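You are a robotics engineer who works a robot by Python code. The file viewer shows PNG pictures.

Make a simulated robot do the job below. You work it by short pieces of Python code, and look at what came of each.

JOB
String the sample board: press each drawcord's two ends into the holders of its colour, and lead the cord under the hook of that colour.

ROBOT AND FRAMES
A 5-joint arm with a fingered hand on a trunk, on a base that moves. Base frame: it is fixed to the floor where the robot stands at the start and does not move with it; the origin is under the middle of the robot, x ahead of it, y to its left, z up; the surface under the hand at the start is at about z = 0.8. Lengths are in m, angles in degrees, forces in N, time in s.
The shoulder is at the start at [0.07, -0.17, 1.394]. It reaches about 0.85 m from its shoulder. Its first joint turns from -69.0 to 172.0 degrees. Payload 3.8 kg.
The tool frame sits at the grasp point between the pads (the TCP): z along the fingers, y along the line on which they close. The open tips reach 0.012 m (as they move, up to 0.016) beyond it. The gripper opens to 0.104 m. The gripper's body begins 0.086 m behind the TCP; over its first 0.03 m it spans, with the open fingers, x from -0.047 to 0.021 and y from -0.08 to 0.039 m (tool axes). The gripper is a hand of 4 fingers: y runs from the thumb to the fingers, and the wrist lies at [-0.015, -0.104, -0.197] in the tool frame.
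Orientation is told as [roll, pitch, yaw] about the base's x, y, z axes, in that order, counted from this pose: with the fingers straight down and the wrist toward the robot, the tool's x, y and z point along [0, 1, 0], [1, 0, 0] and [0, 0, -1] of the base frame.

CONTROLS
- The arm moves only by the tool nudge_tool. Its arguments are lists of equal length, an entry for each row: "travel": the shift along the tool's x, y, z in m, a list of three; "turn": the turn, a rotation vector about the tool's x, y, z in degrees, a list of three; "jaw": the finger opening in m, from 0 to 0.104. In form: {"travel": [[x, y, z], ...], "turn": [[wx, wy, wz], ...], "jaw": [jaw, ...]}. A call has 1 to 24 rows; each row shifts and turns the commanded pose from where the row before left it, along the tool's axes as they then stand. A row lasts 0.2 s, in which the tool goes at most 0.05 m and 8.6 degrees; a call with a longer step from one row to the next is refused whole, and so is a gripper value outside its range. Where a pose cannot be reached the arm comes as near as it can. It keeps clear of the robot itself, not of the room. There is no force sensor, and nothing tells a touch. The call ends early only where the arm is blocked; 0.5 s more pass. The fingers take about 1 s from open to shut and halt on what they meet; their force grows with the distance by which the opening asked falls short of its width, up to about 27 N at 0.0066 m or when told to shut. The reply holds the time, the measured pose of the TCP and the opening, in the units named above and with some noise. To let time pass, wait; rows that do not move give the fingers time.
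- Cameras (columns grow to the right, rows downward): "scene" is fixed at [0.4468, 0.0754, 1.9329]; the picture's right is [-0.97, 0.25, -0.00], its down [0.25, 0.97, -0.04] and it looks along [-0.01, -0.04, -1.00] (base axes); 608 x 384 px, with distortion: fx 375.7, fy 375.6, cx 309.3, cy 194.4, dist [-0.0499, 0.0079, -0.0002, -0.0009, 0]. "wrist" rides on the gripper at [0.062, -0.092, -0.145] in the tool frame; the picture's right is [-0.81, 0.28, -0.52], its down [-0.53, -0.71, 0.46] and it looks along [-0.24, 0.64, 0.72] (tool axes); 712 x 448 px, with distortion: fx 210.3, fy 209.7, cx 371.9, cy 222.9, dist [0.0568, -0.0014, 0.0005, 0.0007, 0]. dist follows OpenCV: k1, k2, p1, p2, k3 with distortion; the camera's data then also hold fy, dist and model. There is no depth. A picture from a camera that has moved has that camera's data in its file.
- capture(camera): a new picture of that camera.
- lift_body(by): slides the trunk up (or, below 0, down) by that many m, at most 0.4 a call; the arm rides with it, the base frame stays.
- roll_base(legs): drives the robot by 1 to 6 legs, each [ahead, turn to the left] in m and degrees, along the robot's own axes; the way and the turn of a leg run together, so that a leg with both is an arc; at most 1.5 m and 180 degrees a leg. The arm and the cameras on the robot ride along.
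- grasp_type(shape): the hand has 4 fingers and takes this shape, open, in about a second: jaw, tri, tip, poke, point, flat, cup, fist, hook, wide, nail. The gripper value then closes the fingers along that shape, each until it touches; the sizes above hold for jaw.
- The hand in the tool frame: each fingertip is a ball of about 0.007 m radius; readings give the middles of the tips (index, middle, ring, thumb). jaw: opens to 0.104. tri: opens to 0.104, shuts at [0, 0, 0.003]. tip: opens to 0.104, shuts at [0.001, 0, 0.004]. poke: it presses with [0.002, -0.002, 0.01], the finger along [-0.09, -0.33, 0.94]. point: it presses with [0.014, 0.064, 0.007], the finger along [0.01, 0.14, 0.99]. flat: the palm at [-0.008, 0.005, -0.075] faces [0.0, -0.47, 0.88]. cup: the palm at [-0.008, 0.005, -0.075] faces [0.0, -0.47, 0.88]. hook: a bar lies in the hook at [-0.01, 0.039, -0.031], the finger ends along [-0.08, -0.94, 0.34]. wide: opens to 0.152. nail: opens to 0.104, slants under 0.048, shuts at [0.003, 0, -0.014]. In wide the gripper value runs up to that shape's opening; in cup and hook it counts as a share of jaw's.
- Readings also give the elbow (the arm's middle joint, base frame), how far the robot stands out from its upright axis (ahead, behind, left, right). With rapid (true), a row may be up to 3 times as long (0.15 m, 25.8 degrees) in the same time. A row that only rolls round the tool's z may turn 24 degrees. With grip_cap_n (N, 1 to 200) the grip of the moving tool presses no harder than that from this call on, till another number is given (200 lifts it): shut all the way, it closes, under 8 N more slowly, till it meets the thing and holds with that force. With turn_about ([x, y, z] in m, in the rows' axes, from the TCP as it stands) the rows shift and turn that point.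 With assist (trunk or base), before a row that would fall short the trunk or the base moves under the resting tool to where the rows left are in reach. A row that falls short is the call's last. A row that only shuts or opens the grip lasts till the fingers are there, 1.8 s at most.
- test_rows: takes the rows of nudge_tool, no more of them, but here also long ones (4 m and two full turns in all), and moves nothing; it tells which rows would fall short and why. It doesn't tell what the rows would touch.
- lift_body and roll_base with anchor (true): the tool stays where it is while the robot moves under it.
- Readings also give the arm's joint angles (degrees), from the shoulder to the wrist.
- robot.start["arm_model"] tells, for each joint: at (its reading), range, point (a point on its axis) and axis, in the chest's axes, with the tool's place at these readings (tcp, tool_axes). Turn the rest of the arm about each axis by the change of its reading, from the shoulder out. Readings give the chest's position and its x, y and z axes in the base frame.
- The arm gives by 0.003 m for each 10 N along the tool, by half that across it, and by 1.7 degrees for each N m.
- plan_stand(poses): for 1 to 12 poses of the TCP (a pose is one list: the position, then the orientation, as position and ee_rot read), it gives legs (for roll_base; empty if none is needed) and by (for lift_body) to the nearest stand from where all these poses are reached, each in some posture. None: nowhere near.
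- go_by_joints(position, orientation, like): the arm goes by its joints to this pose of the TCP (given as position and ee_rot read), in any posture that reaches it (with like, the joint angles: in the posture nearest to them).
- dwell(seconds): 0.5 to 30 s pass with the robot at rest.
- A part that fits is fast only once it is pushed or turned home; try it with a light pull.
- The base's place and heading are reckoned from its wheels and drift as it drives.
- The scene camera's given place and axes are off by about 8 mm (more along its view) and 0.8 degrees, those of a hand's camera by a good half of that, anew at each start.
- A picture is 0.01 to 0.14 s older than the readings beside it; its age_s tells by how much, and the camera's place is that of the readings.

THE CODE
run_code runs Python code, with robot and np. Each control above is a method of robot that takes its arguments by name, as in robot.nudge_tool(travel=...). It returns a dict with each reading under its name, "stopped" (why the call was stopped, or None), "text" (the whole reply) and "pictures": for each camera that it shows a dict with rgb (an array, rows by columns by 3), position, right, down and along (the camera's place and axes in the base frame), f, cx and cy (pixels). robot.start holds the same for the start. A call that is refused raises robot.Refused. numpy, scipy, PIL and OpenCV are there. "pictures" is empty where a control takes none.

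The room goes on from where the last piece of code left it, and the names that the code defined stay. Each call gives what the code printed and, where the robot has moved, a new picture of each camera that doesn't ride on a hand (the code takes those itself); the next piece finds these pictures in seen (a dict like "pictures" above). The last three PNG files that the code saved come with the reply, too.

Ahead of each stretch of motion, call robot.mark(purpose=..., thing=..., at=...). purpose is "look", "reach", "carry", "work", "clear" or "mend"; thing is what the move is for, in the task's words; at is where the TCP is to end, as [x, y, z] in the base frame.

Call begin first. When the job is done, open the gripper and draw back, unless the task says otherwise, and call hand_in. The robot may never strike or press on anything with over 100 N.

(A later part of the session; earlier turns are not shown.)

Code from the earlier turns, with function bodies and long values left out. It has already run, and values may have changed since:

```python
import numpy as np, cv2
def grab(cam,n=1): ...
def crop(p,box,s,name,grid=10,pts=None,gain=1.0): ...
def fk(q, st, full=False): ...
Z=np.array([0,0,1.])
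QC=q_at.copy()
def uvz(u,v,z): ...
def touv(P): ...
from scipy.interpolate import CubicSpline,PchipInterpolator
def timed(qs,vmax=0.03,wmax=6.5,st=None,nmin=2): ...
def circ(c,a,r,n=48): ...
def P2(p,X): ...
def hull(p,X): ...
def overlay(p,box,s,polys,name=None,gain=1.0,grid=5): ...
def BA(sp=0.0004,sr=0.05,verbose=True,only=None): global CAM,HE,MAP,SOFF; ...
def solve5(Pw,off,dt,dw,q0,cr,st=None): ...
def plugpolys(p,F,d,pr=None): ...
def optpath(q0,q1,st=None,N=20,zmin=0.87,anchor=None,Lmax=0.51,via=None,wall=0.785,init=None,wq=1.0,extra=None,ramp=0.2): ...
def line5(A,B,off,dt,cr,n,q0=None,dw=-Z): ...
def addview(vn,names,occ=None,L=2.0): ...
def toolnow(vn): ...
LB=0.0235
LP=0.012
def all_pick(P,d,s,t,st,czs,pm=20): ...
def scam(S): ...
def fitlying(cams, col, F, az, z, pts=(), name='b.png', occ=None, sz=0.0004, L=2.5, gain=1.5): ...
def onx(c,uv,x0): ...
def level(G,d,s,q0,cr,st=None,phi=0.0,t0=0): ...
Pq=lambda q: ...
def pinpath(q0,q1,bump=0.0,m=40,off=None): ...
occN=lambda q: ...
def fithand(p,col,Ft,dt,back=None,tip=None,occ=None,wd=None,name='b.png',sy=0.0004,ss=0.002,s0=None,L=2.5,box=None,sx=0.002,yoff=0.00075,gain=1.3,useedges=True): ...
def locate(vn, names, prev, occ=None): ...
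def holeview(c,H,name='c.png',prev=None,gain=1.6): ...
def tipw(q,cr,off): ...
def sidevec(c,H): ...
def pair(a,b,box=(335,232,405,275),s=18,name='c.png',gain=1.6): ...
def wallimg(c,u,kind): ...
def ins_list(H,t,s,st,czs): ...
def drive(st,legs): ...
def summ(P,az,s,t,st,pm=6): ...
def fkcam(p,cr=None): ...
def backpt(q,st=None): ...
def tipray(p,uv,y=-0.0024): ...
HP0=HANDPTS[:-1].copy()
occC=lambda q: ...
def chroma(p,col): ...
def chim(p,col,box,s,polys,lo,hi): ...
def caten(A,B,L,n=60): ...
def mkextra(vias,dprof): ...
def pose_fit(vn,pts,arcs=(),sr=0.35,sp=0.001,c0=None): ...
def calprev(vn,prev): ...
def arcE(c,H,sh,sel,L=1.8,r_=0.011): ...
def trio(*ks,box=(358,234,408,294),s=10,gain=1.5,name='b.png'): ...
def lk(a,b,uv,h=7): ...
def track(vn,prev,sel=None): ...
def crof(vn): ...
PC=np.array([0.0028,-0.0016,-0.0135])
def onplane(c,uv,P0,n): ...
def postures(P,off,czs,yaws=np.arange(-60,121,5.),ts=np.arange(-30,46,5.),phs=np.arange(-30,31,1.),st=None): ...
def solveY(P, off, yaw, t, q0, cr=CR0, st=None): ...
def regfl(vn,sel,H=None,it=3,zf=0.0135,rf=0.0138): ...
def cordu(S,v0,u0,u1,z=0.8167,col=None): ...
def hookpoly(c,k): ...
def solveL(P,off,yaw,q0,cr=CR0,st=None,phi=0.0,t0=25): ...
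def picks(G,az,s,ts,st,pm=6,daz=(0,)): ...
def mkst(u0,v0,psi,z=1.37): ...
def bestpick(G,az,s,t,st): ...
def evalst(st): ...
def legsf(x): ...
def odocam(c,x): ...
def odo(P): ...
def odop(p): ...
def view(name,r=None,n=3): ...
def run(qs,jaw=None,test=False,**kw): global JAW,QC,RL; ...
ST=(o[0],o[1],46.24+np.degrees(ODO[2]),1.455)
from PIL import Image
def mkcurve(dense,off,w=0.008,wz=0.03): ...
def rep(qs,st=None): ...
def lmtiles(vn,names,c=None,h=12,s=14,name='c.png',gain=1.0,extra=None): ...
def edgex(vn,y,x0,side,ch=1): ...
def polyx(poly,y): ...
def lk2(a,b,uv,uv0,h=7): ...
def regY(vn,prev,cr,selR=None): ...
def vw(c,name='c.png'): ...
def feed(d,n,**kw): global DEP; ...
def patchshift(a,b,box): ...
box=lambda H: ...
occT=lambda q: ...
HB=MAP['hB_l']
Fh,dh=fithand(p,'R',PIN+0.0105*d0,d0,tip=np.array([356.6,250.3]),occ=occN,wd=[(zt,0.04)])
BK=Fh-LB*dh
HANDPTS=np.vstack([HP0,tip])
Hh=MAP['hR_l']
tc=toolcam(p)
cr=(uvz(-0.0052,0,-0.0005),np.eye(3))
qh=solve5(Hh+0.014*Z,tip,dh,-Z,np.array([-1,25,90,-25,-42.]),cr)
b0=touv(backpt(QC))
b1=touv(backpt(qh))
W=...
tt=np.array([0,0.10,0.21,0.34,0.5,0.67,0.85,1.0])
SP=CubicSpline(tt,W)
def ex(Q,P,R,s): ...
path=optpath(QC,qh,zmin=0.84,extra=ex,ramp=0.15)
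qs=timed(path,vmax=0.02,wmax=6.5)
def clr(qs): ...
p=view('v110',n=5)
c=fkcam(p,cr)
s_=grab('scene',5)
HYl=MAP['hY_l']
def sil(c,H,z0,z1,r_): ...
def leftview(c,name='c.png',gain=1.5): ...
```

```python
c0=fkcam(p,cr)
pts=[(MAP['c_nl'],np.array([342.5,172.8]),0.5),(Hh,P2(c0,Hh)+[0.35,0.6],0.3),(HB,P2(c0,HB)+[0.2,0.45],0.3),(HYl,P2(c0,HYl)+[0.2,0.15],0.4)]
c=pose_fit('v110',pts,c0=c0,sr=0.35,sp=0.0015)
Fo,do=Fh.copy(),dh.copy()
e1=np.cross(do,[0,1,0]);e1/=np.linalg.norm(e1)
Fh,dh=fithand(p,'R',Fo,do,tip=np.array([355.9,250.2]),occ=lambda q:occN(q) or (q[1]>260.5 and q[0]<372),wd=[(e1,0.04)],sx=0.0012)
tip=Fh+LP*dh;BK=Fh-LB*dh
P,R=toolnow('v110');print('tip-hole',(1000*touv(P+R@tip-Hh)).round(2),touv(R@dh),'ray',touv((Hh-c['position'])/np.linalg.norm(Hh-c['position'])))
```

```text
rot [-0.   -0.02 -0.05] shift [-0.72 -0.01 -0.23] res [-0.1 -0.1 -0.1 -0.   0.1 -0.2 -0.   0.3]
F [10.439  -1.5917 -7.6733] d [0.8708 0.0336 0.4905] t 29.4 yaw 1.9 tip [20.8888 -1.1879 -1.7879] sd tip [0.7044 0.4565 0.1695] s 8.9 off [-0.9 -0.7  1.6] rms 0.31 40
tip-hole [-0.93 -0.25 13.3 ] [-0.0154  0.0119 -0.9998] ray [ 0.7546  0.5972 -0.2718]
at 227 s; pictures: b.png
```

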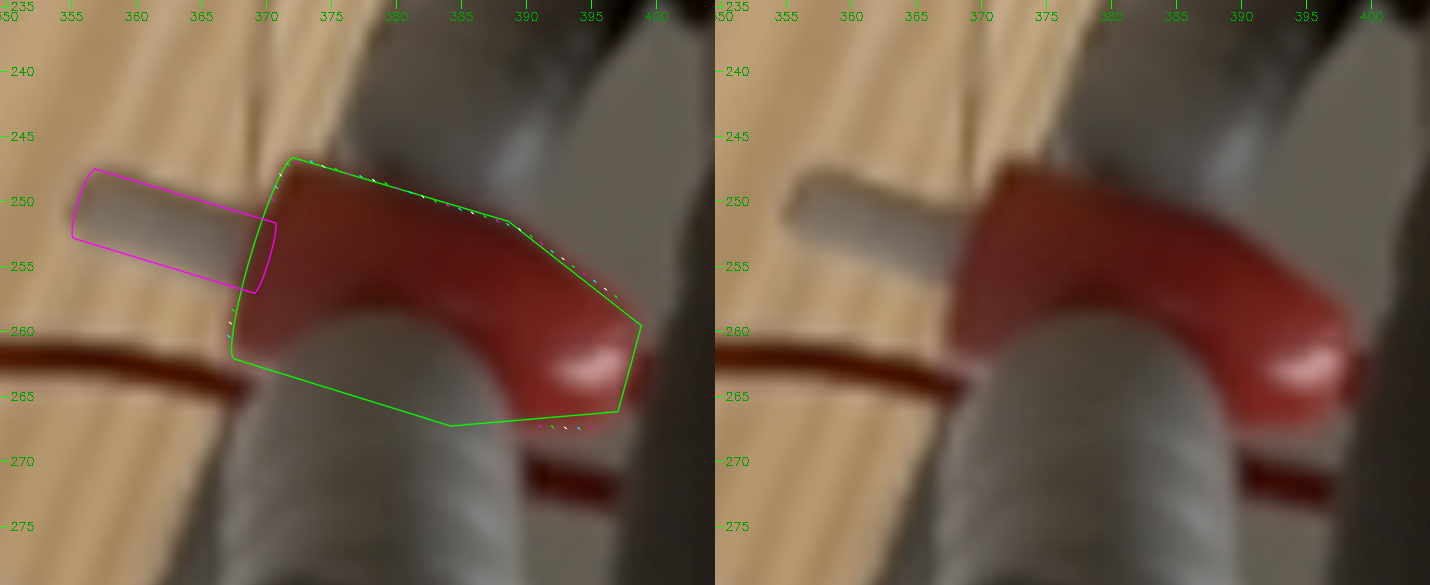

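```python
t2=tipray(p,np.array([355.9,250.2]),y=-0.0017);Fh=Fh+(t2-tip);tip=t2;BK=Fh-LB*dh
dh=(dh+do)/np.linalg.norm(dh+do);Fh=tip-LP*dh
cr=crof('v110');A=tipw(QC,cr,tip);print(touv(A-Hh)*1000);TGT=Hh.copy()
q=QC;o=[]
for a,zz in ((0.6,0.009),(1,0.004),(1,0.001),(1,-0.001)):
    x=A+(TGT-A)*a;x[2]=TGT[2]+zz;q=solve5(x,tip,dh,-Z,q,cr);o.append(q)
qs=np.array(o);print(qs.round(1));DEP=0.001
robot.mark(purpose='work',thing="red drawcord's left end",at=[float(x) for x in fk(solve5(TGT-0.012*Z,tip,dh,-Z,q,cr),ST)[0]])
run(qs);p=view('v111',n=5);c=fkcam(p,cr);holeview(c,Hh);pair('v110','v111',box=(325,228,405,275),s=14,name='b.png',gain=1.6)
```

```text
[-1.6006 -0.842  13.3767]
[[ -2.2  27.7  93.8 -29.  -41.5]
 [ -2.   27.3  92.7 -28.  -41.9]
 [ -2.   27.2  92.1 -27.4 -42.1]
 [ -2.   27.   91.7 -27.  -42.3]]
t 228.2 pos [0.5537, 0.2073, 0.8476] rot [-59.9, 1.3, 83.5] w 0.0073 stopped None
  q [-2.0, 26.8, 0.0, 91.1, 0.0, -26.5, -42.2] base [-0.118, 0.0864, 46.2] chest [-0.1195, 0.0864, 1.2973] [0.6916, 0.7223, 0.0] tips [0.0045, 0.0102, -0.0127] [0.0025, -0.014, -0.0147]
  dq [-0.  -0.2 -0.6  0.5  0.1] dP uvz mm [ 0.9 -1.6  0.2] dR [0.2 0.3 0.1]
at 228 s; pictures: scene, c.png, b.png
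```

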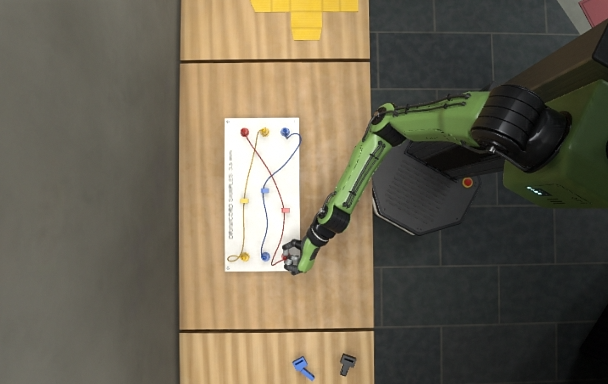

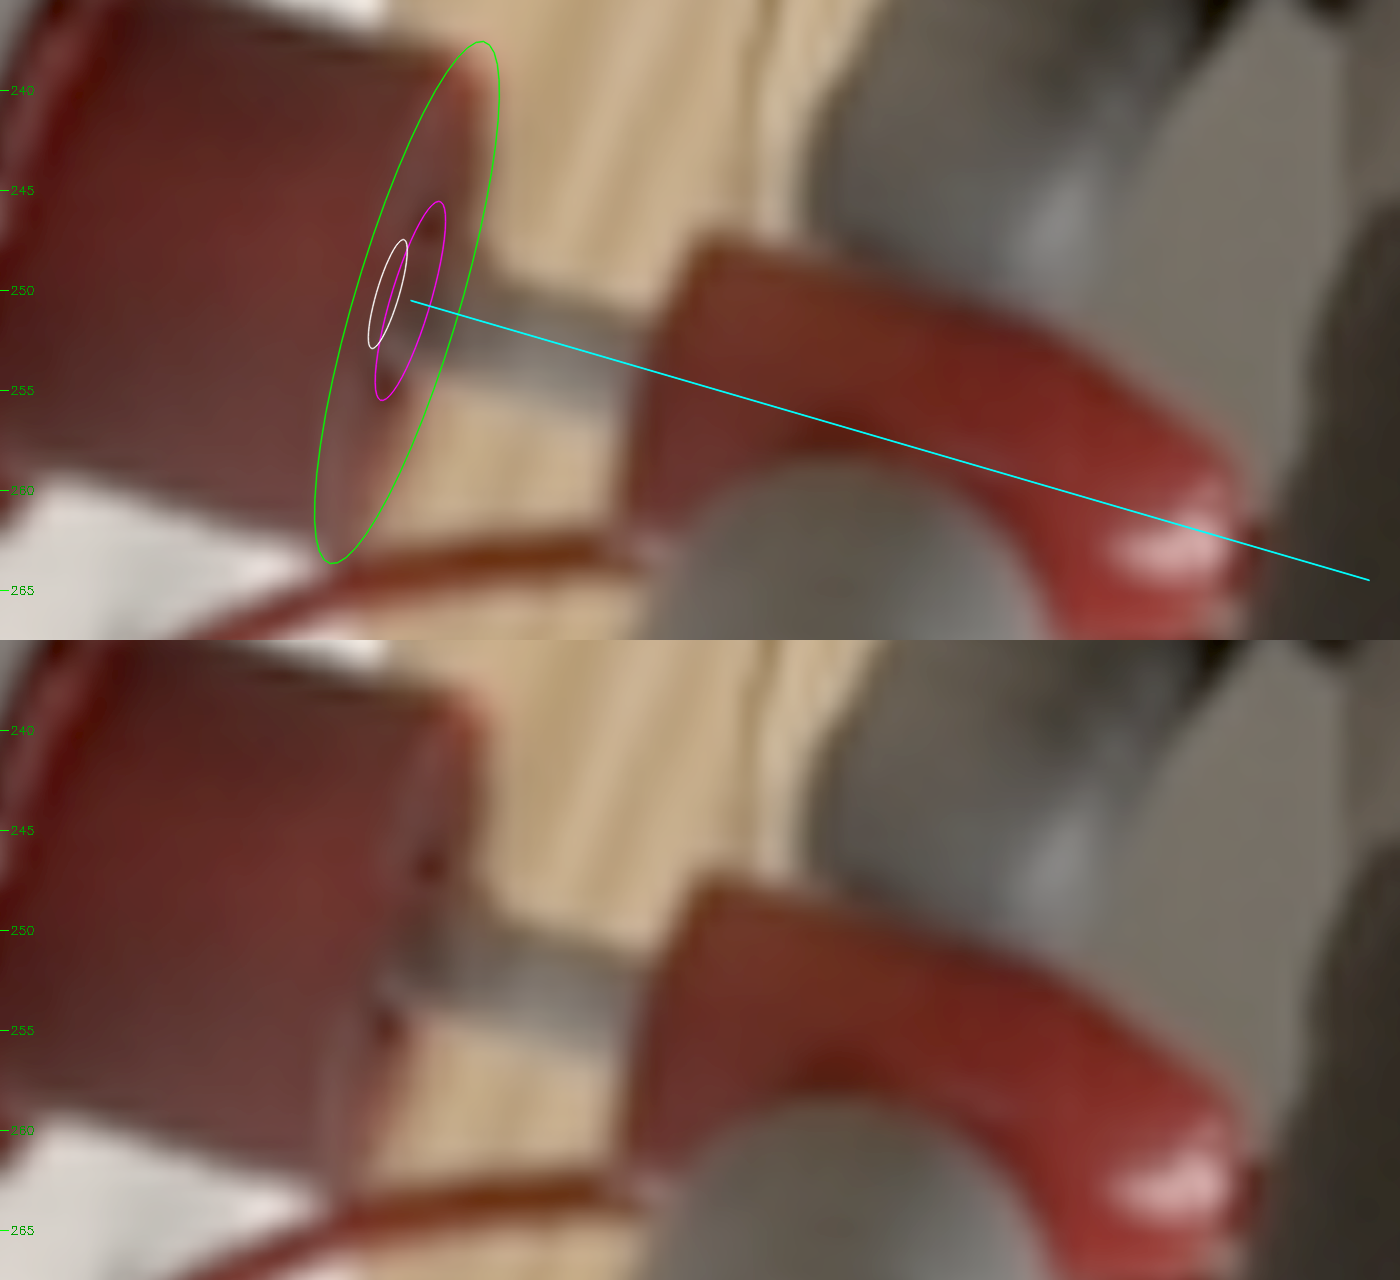

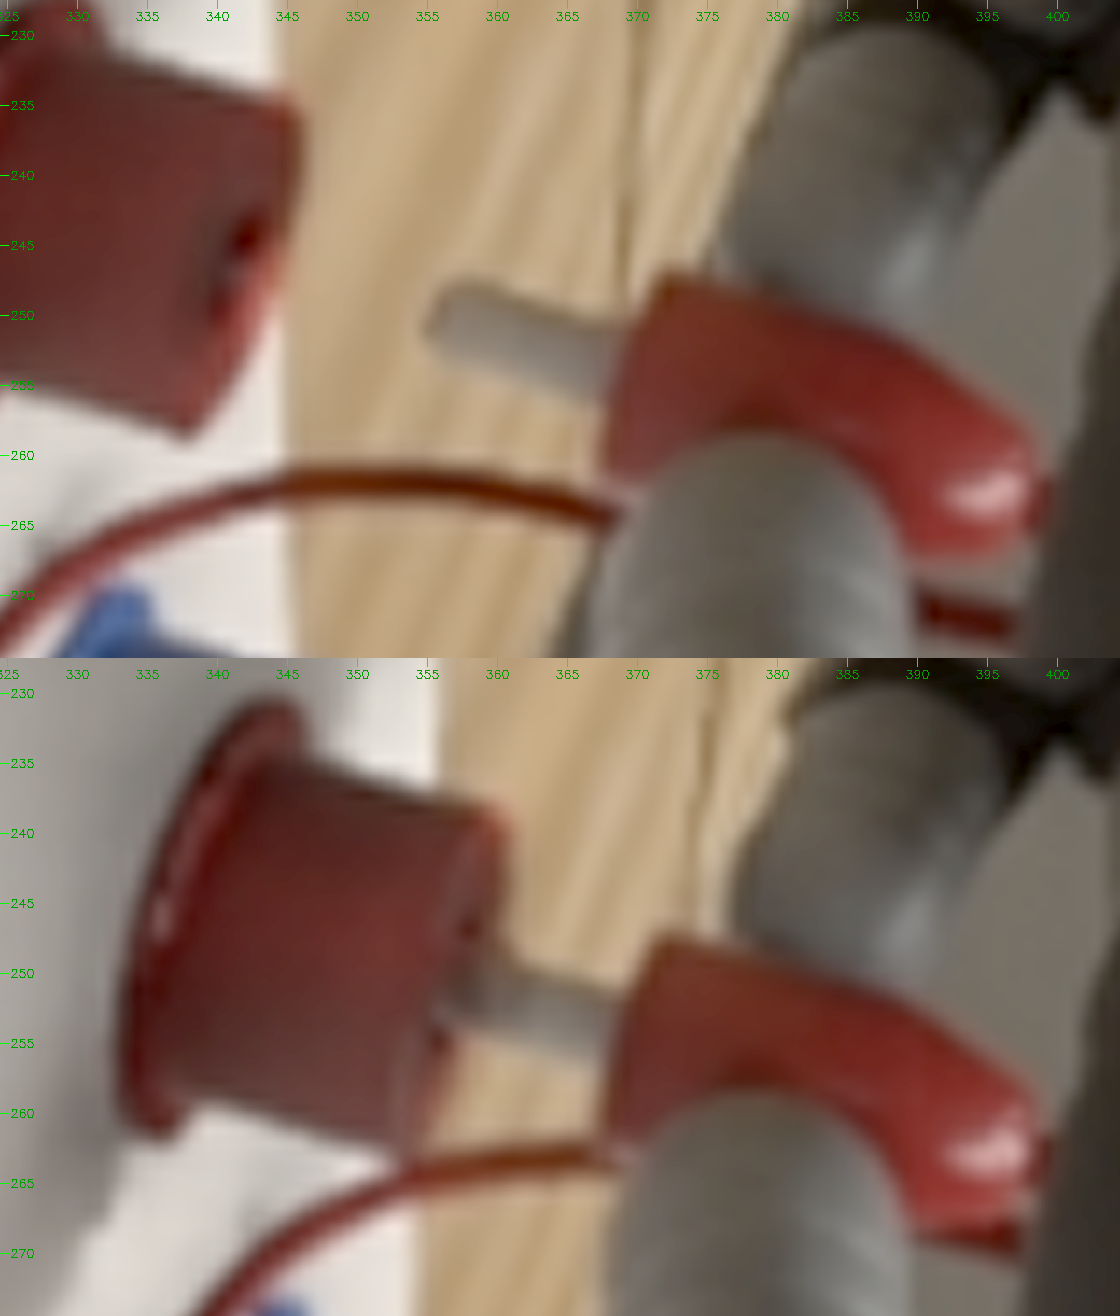

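```python
feed(0.005,2);p=view('v112',n=5);c=fkcam(p,cr);pair('v111','v112',box=(325,228,405,275),s=14,name='b.png',gain=1.6)
```

```text
t 229.1 pos [0.5524, 0.2078, 0.8419] rot [-59.8, 1.3, 83.5] w 0.0074 stopped None
  q [-1.9, 26.4, 0.0, 90.3, 0.0, -25.7, -42.5] base [-0.118, 0.0864, 46.2] chest [-0.1199, 0.0864, 1.2973] [0.6916, 0.7223, 0.0003] tips [0.0045, 0.0102, -0.0127] [0.0025, -0.014, -0.0147]
  dq [ 0.  -0.3 -0.4  0.3  0.2] dP uvz mm [-0.5 -1.5 -0.5] dR [ 0.2  0.4 -0.1]
at 229 s; pictures: scene, b.png
```

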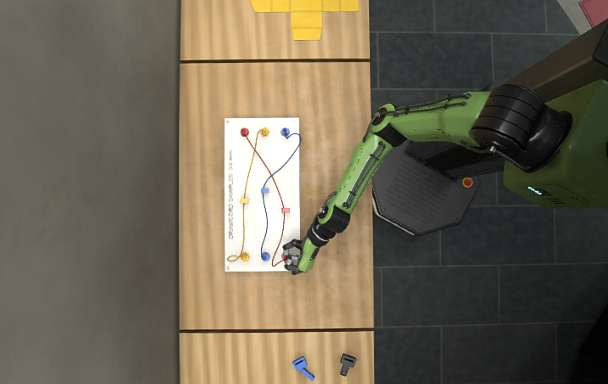

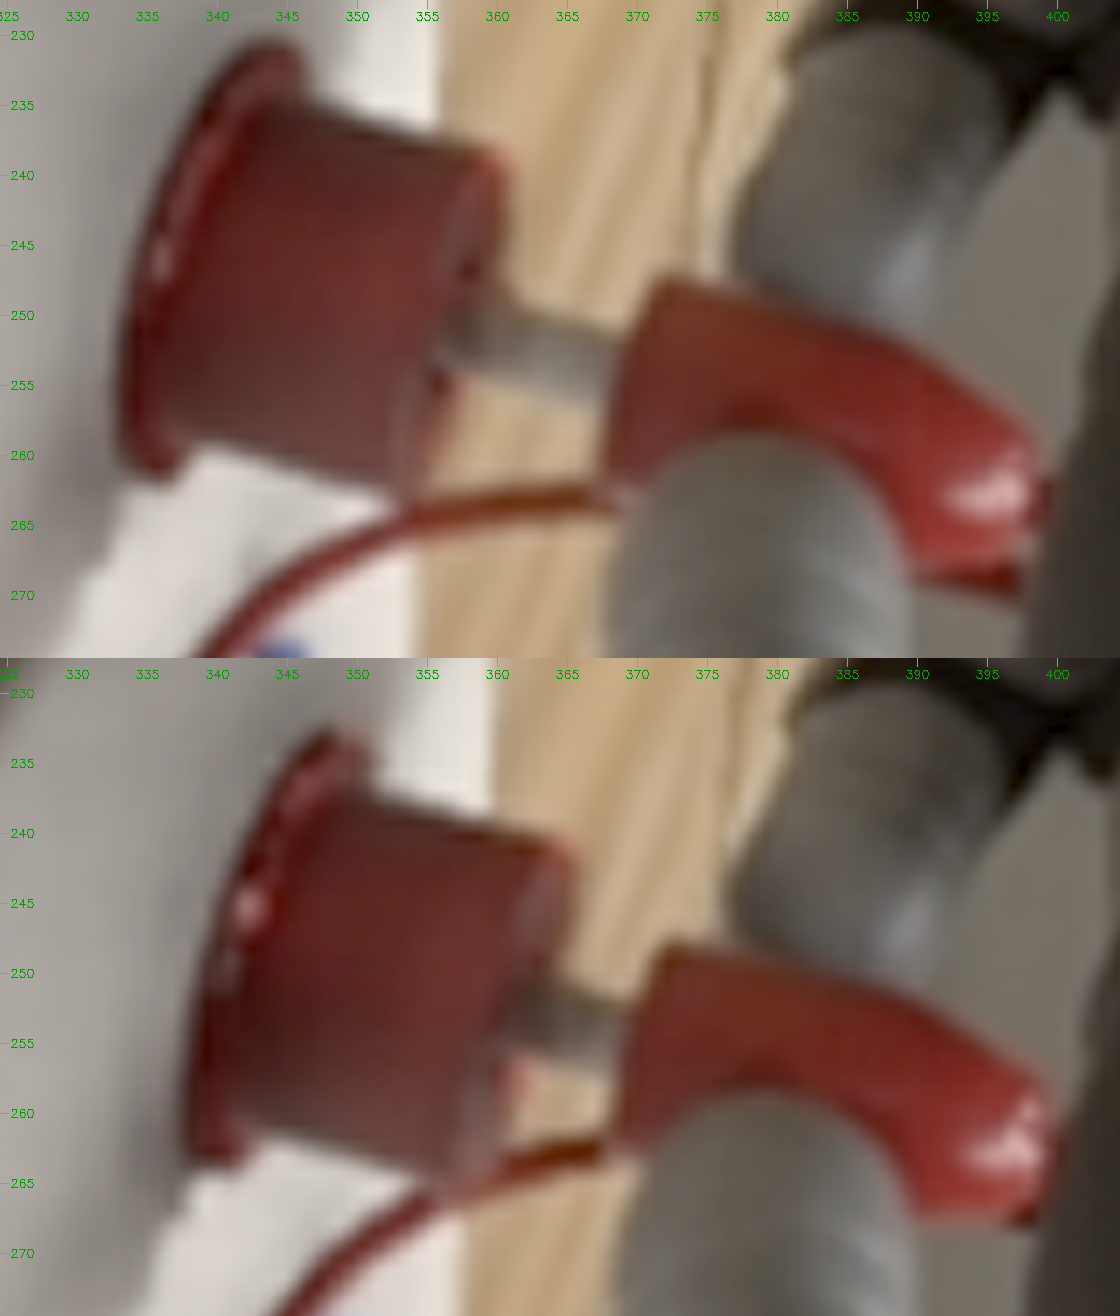

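```python
feed(0.0125,5,grip_cap_n=13);p=view('v113',n=5);c=fkcam(p,cr);pair('v112','v113',box=(330,228,410,278),s=14,name='b.png',gain=1.6)
```

```text
t 230.5 pos [0.5521, 0.2113, 0.8372] rot [-60.5, 0.9, 84.1] w 0.0064 stopped None
  q [-1.6, 25.8, 0.0, 88.4, 0.0, -23.3, -43.5] base [-0.118, 0.0864, 46.2] chest [-0.1211, 0.0864, 1.2966] [0.6917, 0.7222, 0.0018] tips [0.0091, 0.0089, -0.0133] [-0.0002, -0.013, -0.015]
  dq [ 0.  -0.1  0.4  0.2  0.1] dP uvz mm [-1.6  1.8  7.3] dR [ 0.5 -0.4  0.2]
at 230 s; pictures: scene, b.png
```

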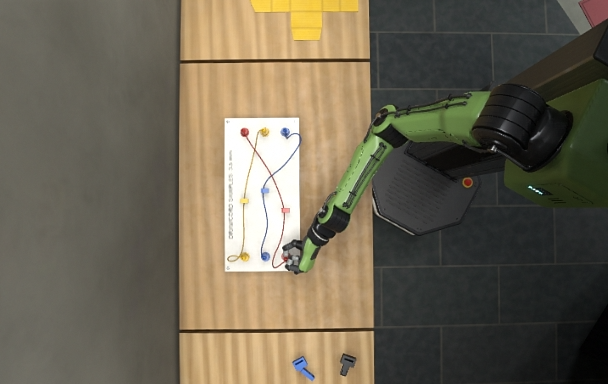

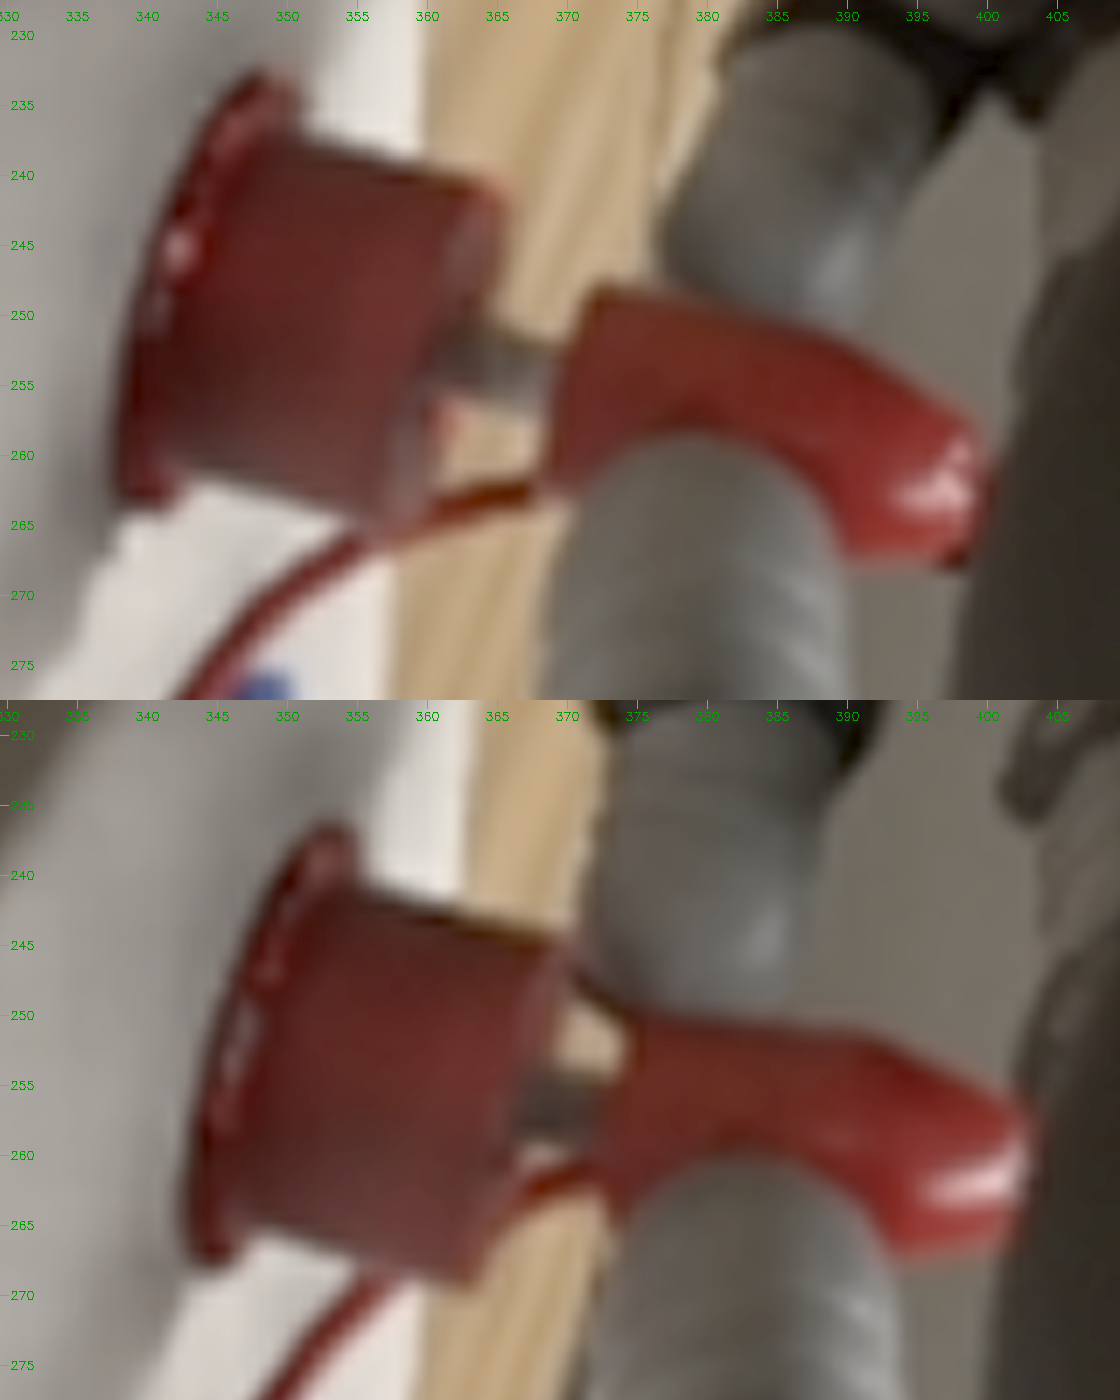

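```python
print(DEP)
robot.mark(purpose='mend',thing="red drawcord's left end",at=[float(x) for x in fk(solve5(TGT-0.009*Z,tip,dh,-Z,QC,cr),ST)[0]])
q=QC;o=[]
for x in (0.0145,0.0115,0.010,0.009):q=solve5(TGT-x*Z,tip,dh,-Z,q,cr);o.append(q)
DEP=0.009;run(np.array(o),jaw=[0,0.012,0.022,0.022],grip_cap_n=8)
p=view('v114',n=5);c=fkcam(p,cr);pair('v113','v114',box=(330,228,410,278),s=14,name='b.png',gain=1.6)
s_=grab('scene',5);crop(s_,(240,190,320,290),9,'s.png',grid=0)
```

```text
0.018500000000000003
t 231.8 pos [0.5528, 0.2076, 0.8381] rot [-60.2, 1.5, 83.8] w 0.0248 stopped None
  q [-2.0, 26.2, 0.0, 89.4, 0.0, -24.7, -43.1] base [-0.118, 0.0864, 46.2] chest [-0.1199, 0.0877, 1.2967] [0.6915, 0.7224, 0.0] tips [0.0021, 0.0213, -0.0128] [0.0006, -0.0197, -0.0157]
  dq [-0.2 -0.3 -0.6  0.7 -0.2] dP uvz mm [-0.  -1.6 -1.3] dR [-0.  -0.   0.2]
at 232 s; pictures: scene, b.png, s.png
```

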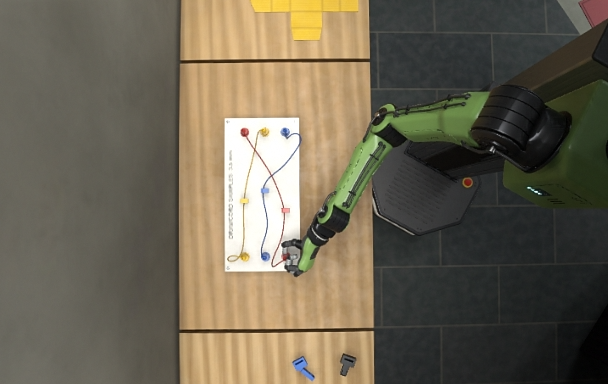

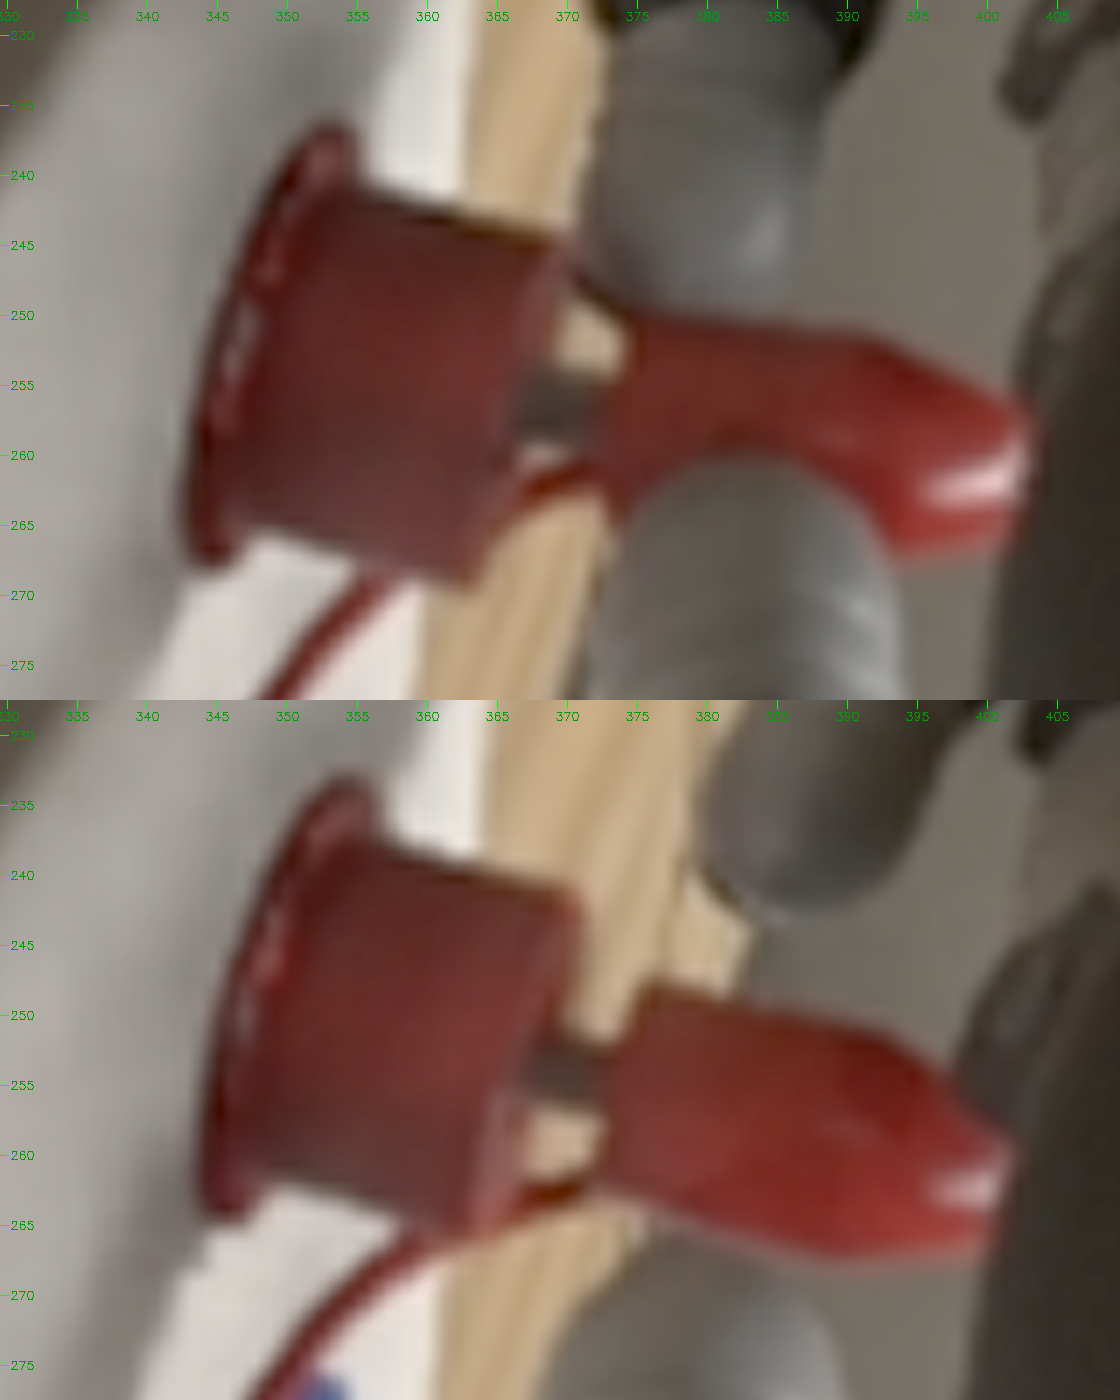

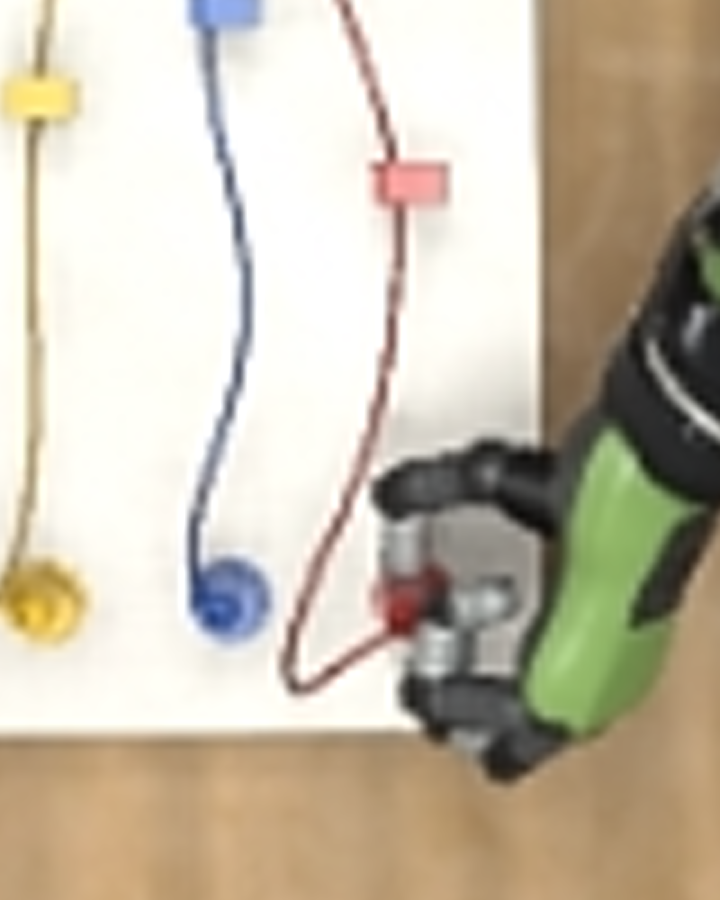

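```python
c0=fkcam(p,cr);leftview(c0);lmtiles('v114',['c_nl'],c=c0,h=16,s=14,name='a.png',gain=1.3)
for yw in (-0.11,-0.14):
    d2=np.array([0.865,yw,0.49]);d2/=np.linalg.norm(d2)
    for zz in (0.0243,0.012):
        q=solve5(Hh+zz*Z,PC,d2,-Z,QC,cr);P,R=fk(q,ST);H=P+cr[0]+HP0@R.T
        print(yw,zz,q.round(1),H[:,2].round(3),touv(R[:,1]).round(2))
print(QC)
```

```text
c_nl [367.72 177.39]
-0.11 0.0243 [ -4.1  28.8  90.3 -17.4 -35.5] [0.855 0.863 0.891 0.93  0.877 0.87  0.939 0.881 0.844 0.838 0.852 0.902] [-0.15  0.98  0.11]
-0.11 0.012 [ -3.7  27.8  87.6 -15.  -36.6] [0.843 0.85  0.878 0.918 0.864 0.858 0.927 0.868 0.832 0.826 0.84  0.89 ] [-0.15  0.98  0.11]
-0.14 0.0243 [ -4.4  29.1  89.7 -15.1 -34.2] [0.856 0.864 0.892 0.931 0.878 0.869 0.937 0.878 0.843 0.835 0.852 0.903] [-0.16  0.98  0.14]
-0.14 0.012 [ -3.9  28.1  87.  -12.8 -35.2] [0.844 0.852 0.88  0.919 0.865 0.857 0.924 0.866 0.83  0.823 0.84  0.891] [-0.16  0.98  0.14]
[ -1.8495  26.4925  90.0357 -25.3905 -42.8818]
at 232 s; pictures: c.png, a.png
```

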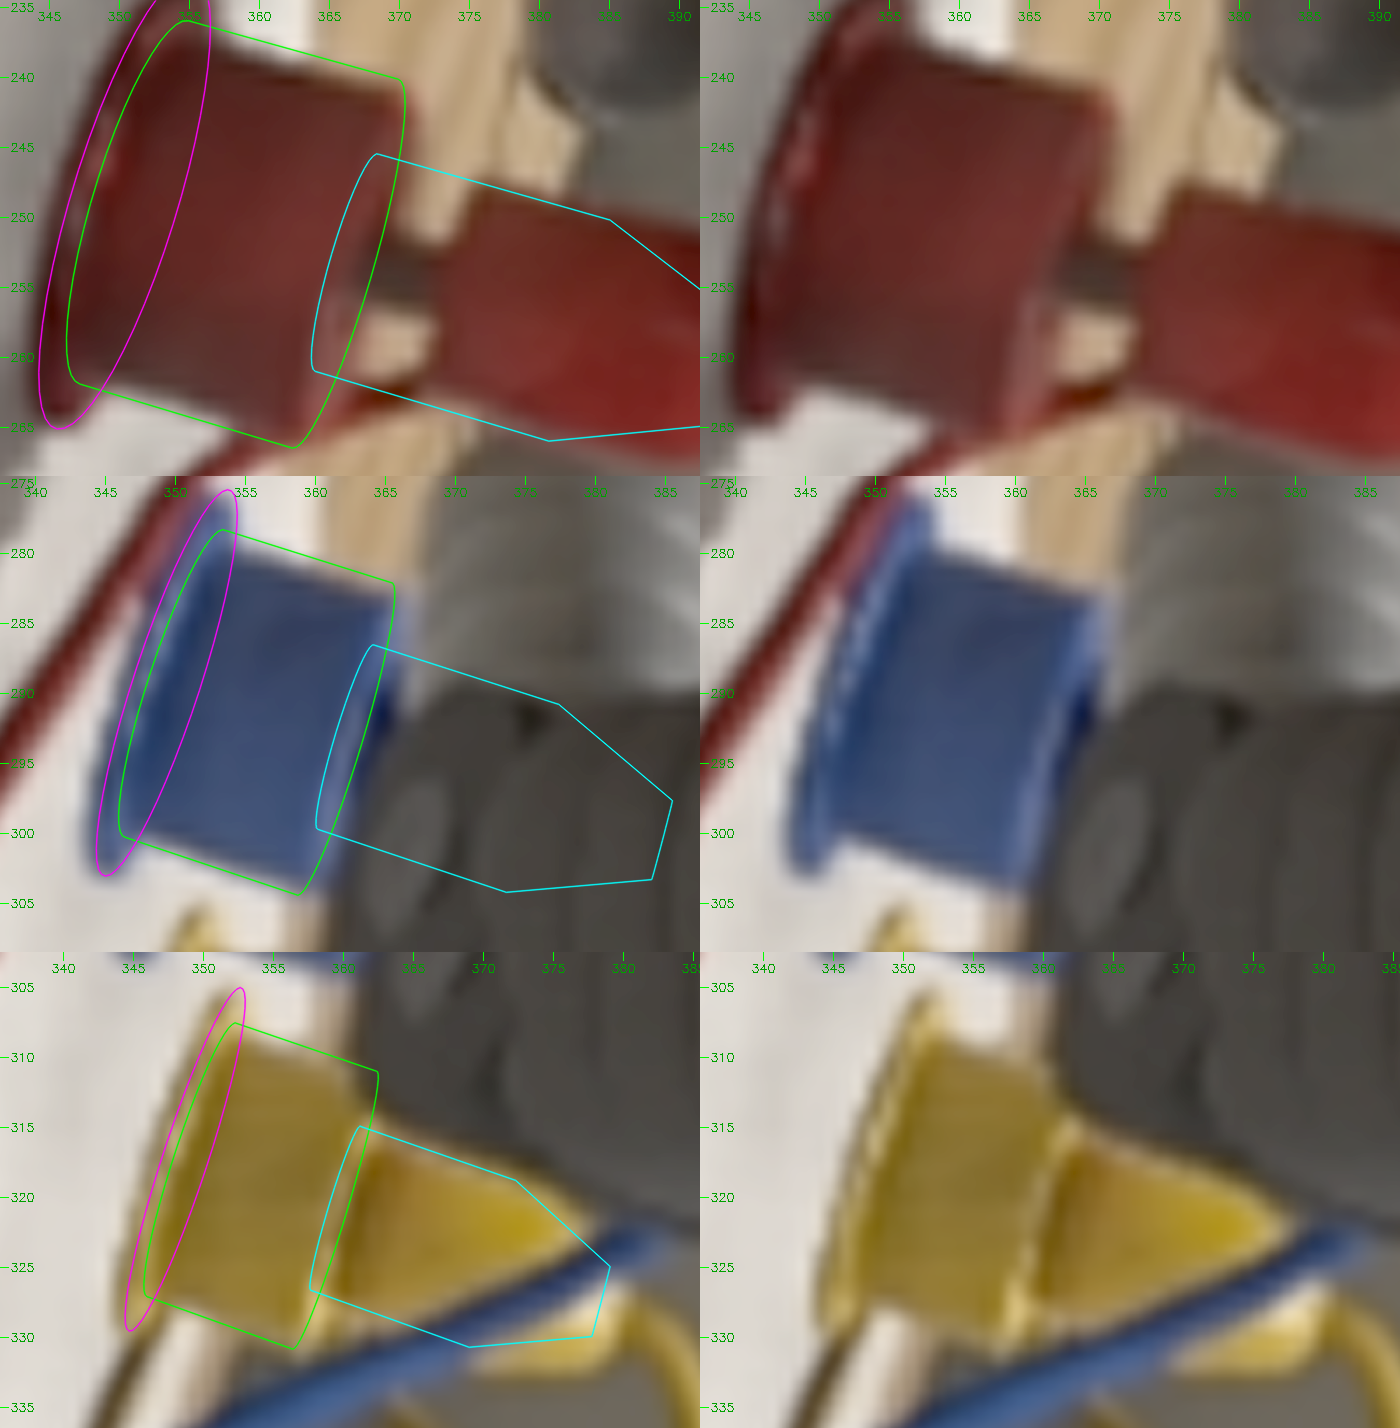

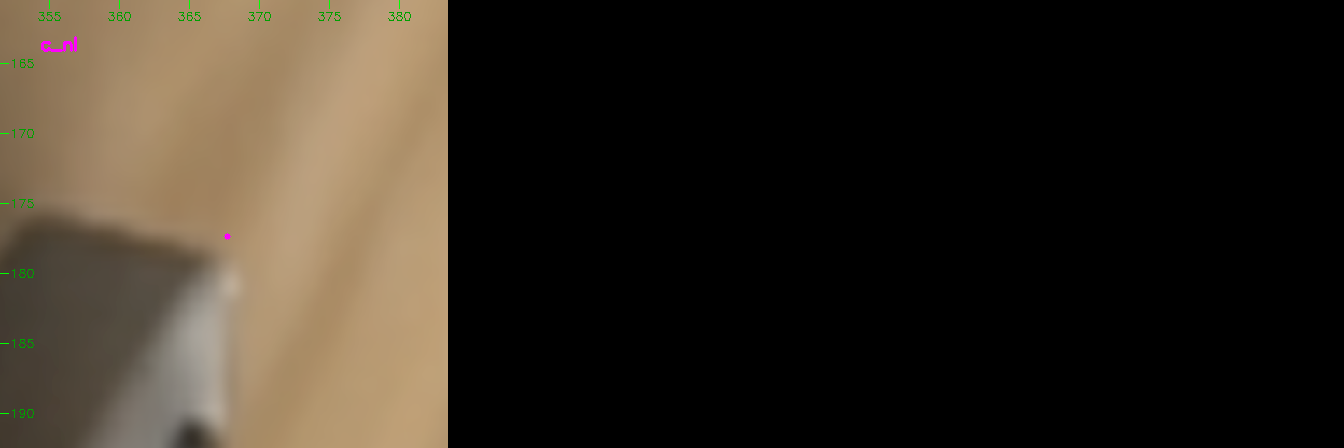

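```python
d2=np.array([0.865,-0.12,0.49]);d2/=np.linalg.norm(d2)
ZP=0.0255
qg=solve5(Hh+ZP*Z,PC,d2,-Z,QC,cr)
A=tipw(QC,cr,PC);B=Hh+ZP*Z;o=[]
for s in (0.35,0.75,1.0):
    dd=dh+(d2-dh)*s;dd/=np.linalg.norm(dd);o.append(solve5(A+(B-A)*s,PC,dd,-Z,QC,cr))
print(touv(A-Hh)*1000,np.array(o).round(1))
robot.mark(purpose='mend',thing="red drawcord's left end",at=[float(x) for x in fk(qg,ST)[0]])
run(np.array(o),jaw=[0.022,0.02,0.018]);p=view('v115',n=5);c=fkcam(p,cr)
b=(335,228,410,278)
Image.fromarray(np.vstack([overlay(c,b,14,[sil(c,Hh,0,-0.013,0.011),plugpolys(c,Hh+0.0063*Z,-Z)[0],P2(tc,circ(PC,d2,0.001))],gain=1.6),crop(c,b,14,None,grid=5,gain=1.6)])).save('b.png')
```

```text
[-0.526   0.602  12.4415] [[ -2.7  27.4  90.3 -22.6 -40.1]
 [ -3.6  28.4  90.4 -19.1 -36.9]
 [ -4.2  29.   90.3 -16.8 -35. ]]
t 232.9 pos [0.5518, 0.2079, 0.8512] rot [-60.2, -6.9, 85.0] w 0.0184 stopped None
  q [-4.3, 28.6, 0.0, 89.8, 0.0, -16.4, -35.3] base [-0.118, 0.0864, 46.2] chest [-0.1199, 0.0875, 1.2968] [0.6916, 0.7223, 0.0001] tips [0.0021, 0.0147, -0.0151] [0.0027, -0.0159, -0.0161]
  dq [-0.1 -0.4 -0.5  0.4 -0.3] dP uvz mm [-1.4 -1.9 -1.5] dR [-0.   0.3  0. ]
at 233 s; pictures: scene, b.png
```

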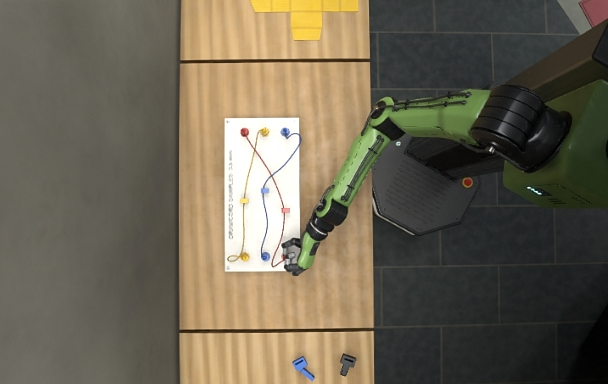

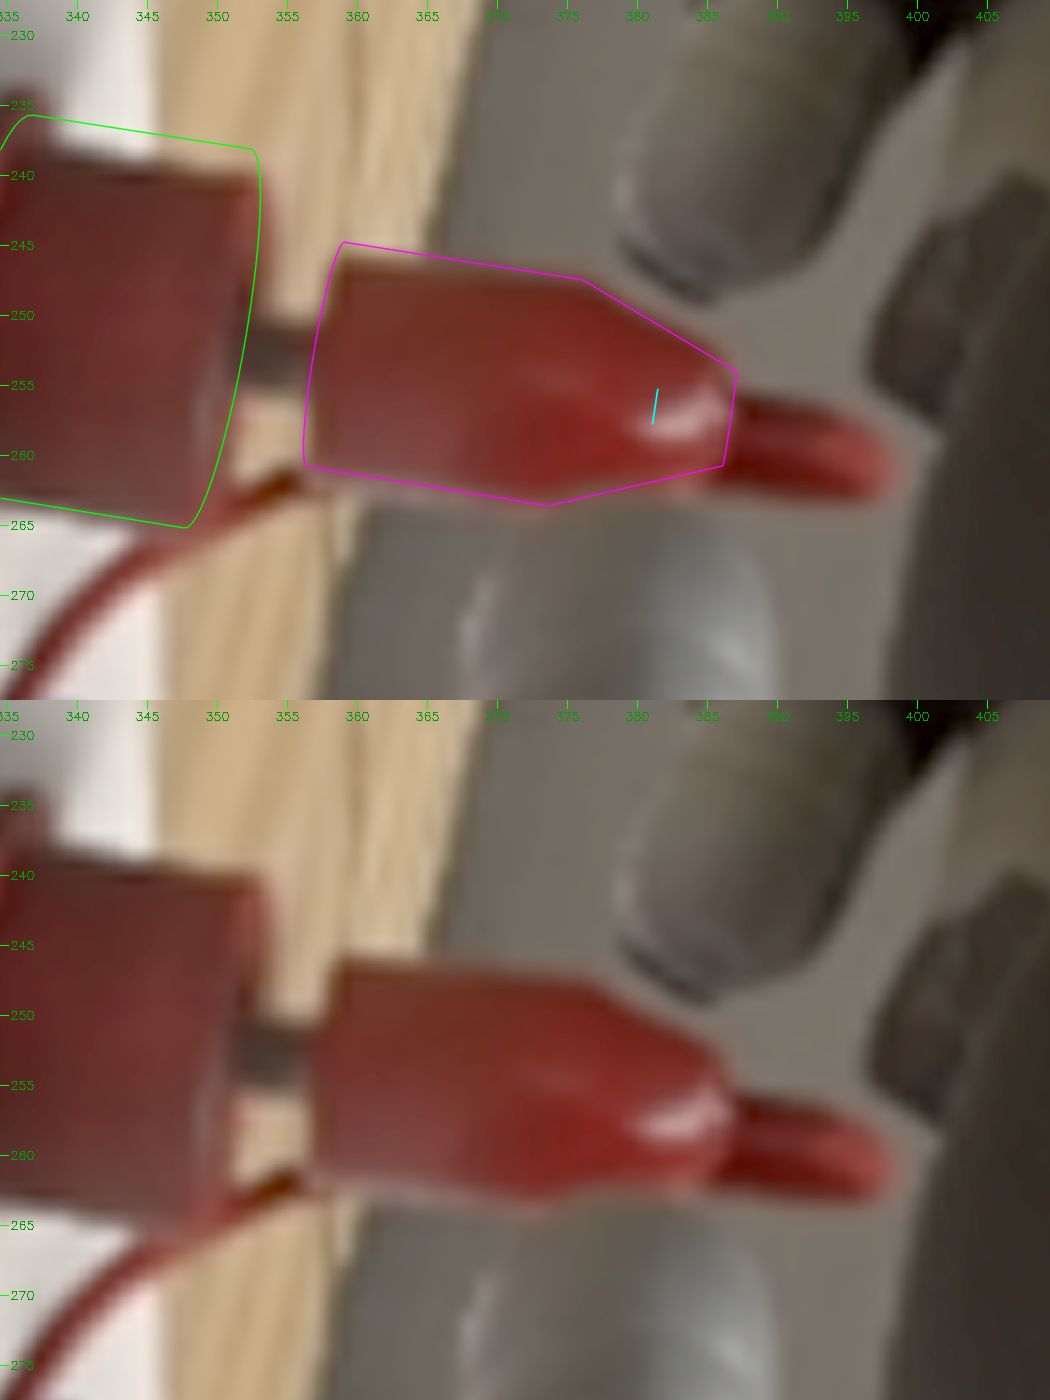

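```python
TG2=Hh+uvz(0.0004,-0.0004,0);ZP=0.024
q=solve5(TG2+ZP*Z,PC,d2,-Z,QC,cr)
run(np.array([q,q]),jaw=[0.018,0.0],grip_cap_n=8);p=view('v116',n=5);pair('v115','v116',box=(335,228,410,278),s=14,name='b.png',gain=1.6)
```

```text
t 234.4 pos [0.553, 0.2091, 0.8502] rot [-60.3, -6.8, 85.0] w 0.0071 stopped None
  q [-4.2, 28.6, 0.0, 89.5, 0.0, -16.2, -35.3] base [-0.118, 0.0864, 46.2] chest [-0.1203, 0.0876, 1.2968] [0.6916, 0.7223, 0.0003] tips [0.0037, 0.0102, -0.0125] [0.0033, -0.0131, -0.0149]
  dq [-0.  -0.4 -0.5  0.3 -0.3] dP uvz mm [-1. -0. -1.] dR [-0.1  0.2  0. ]
at 234 s; pictures: scene, b.png
```

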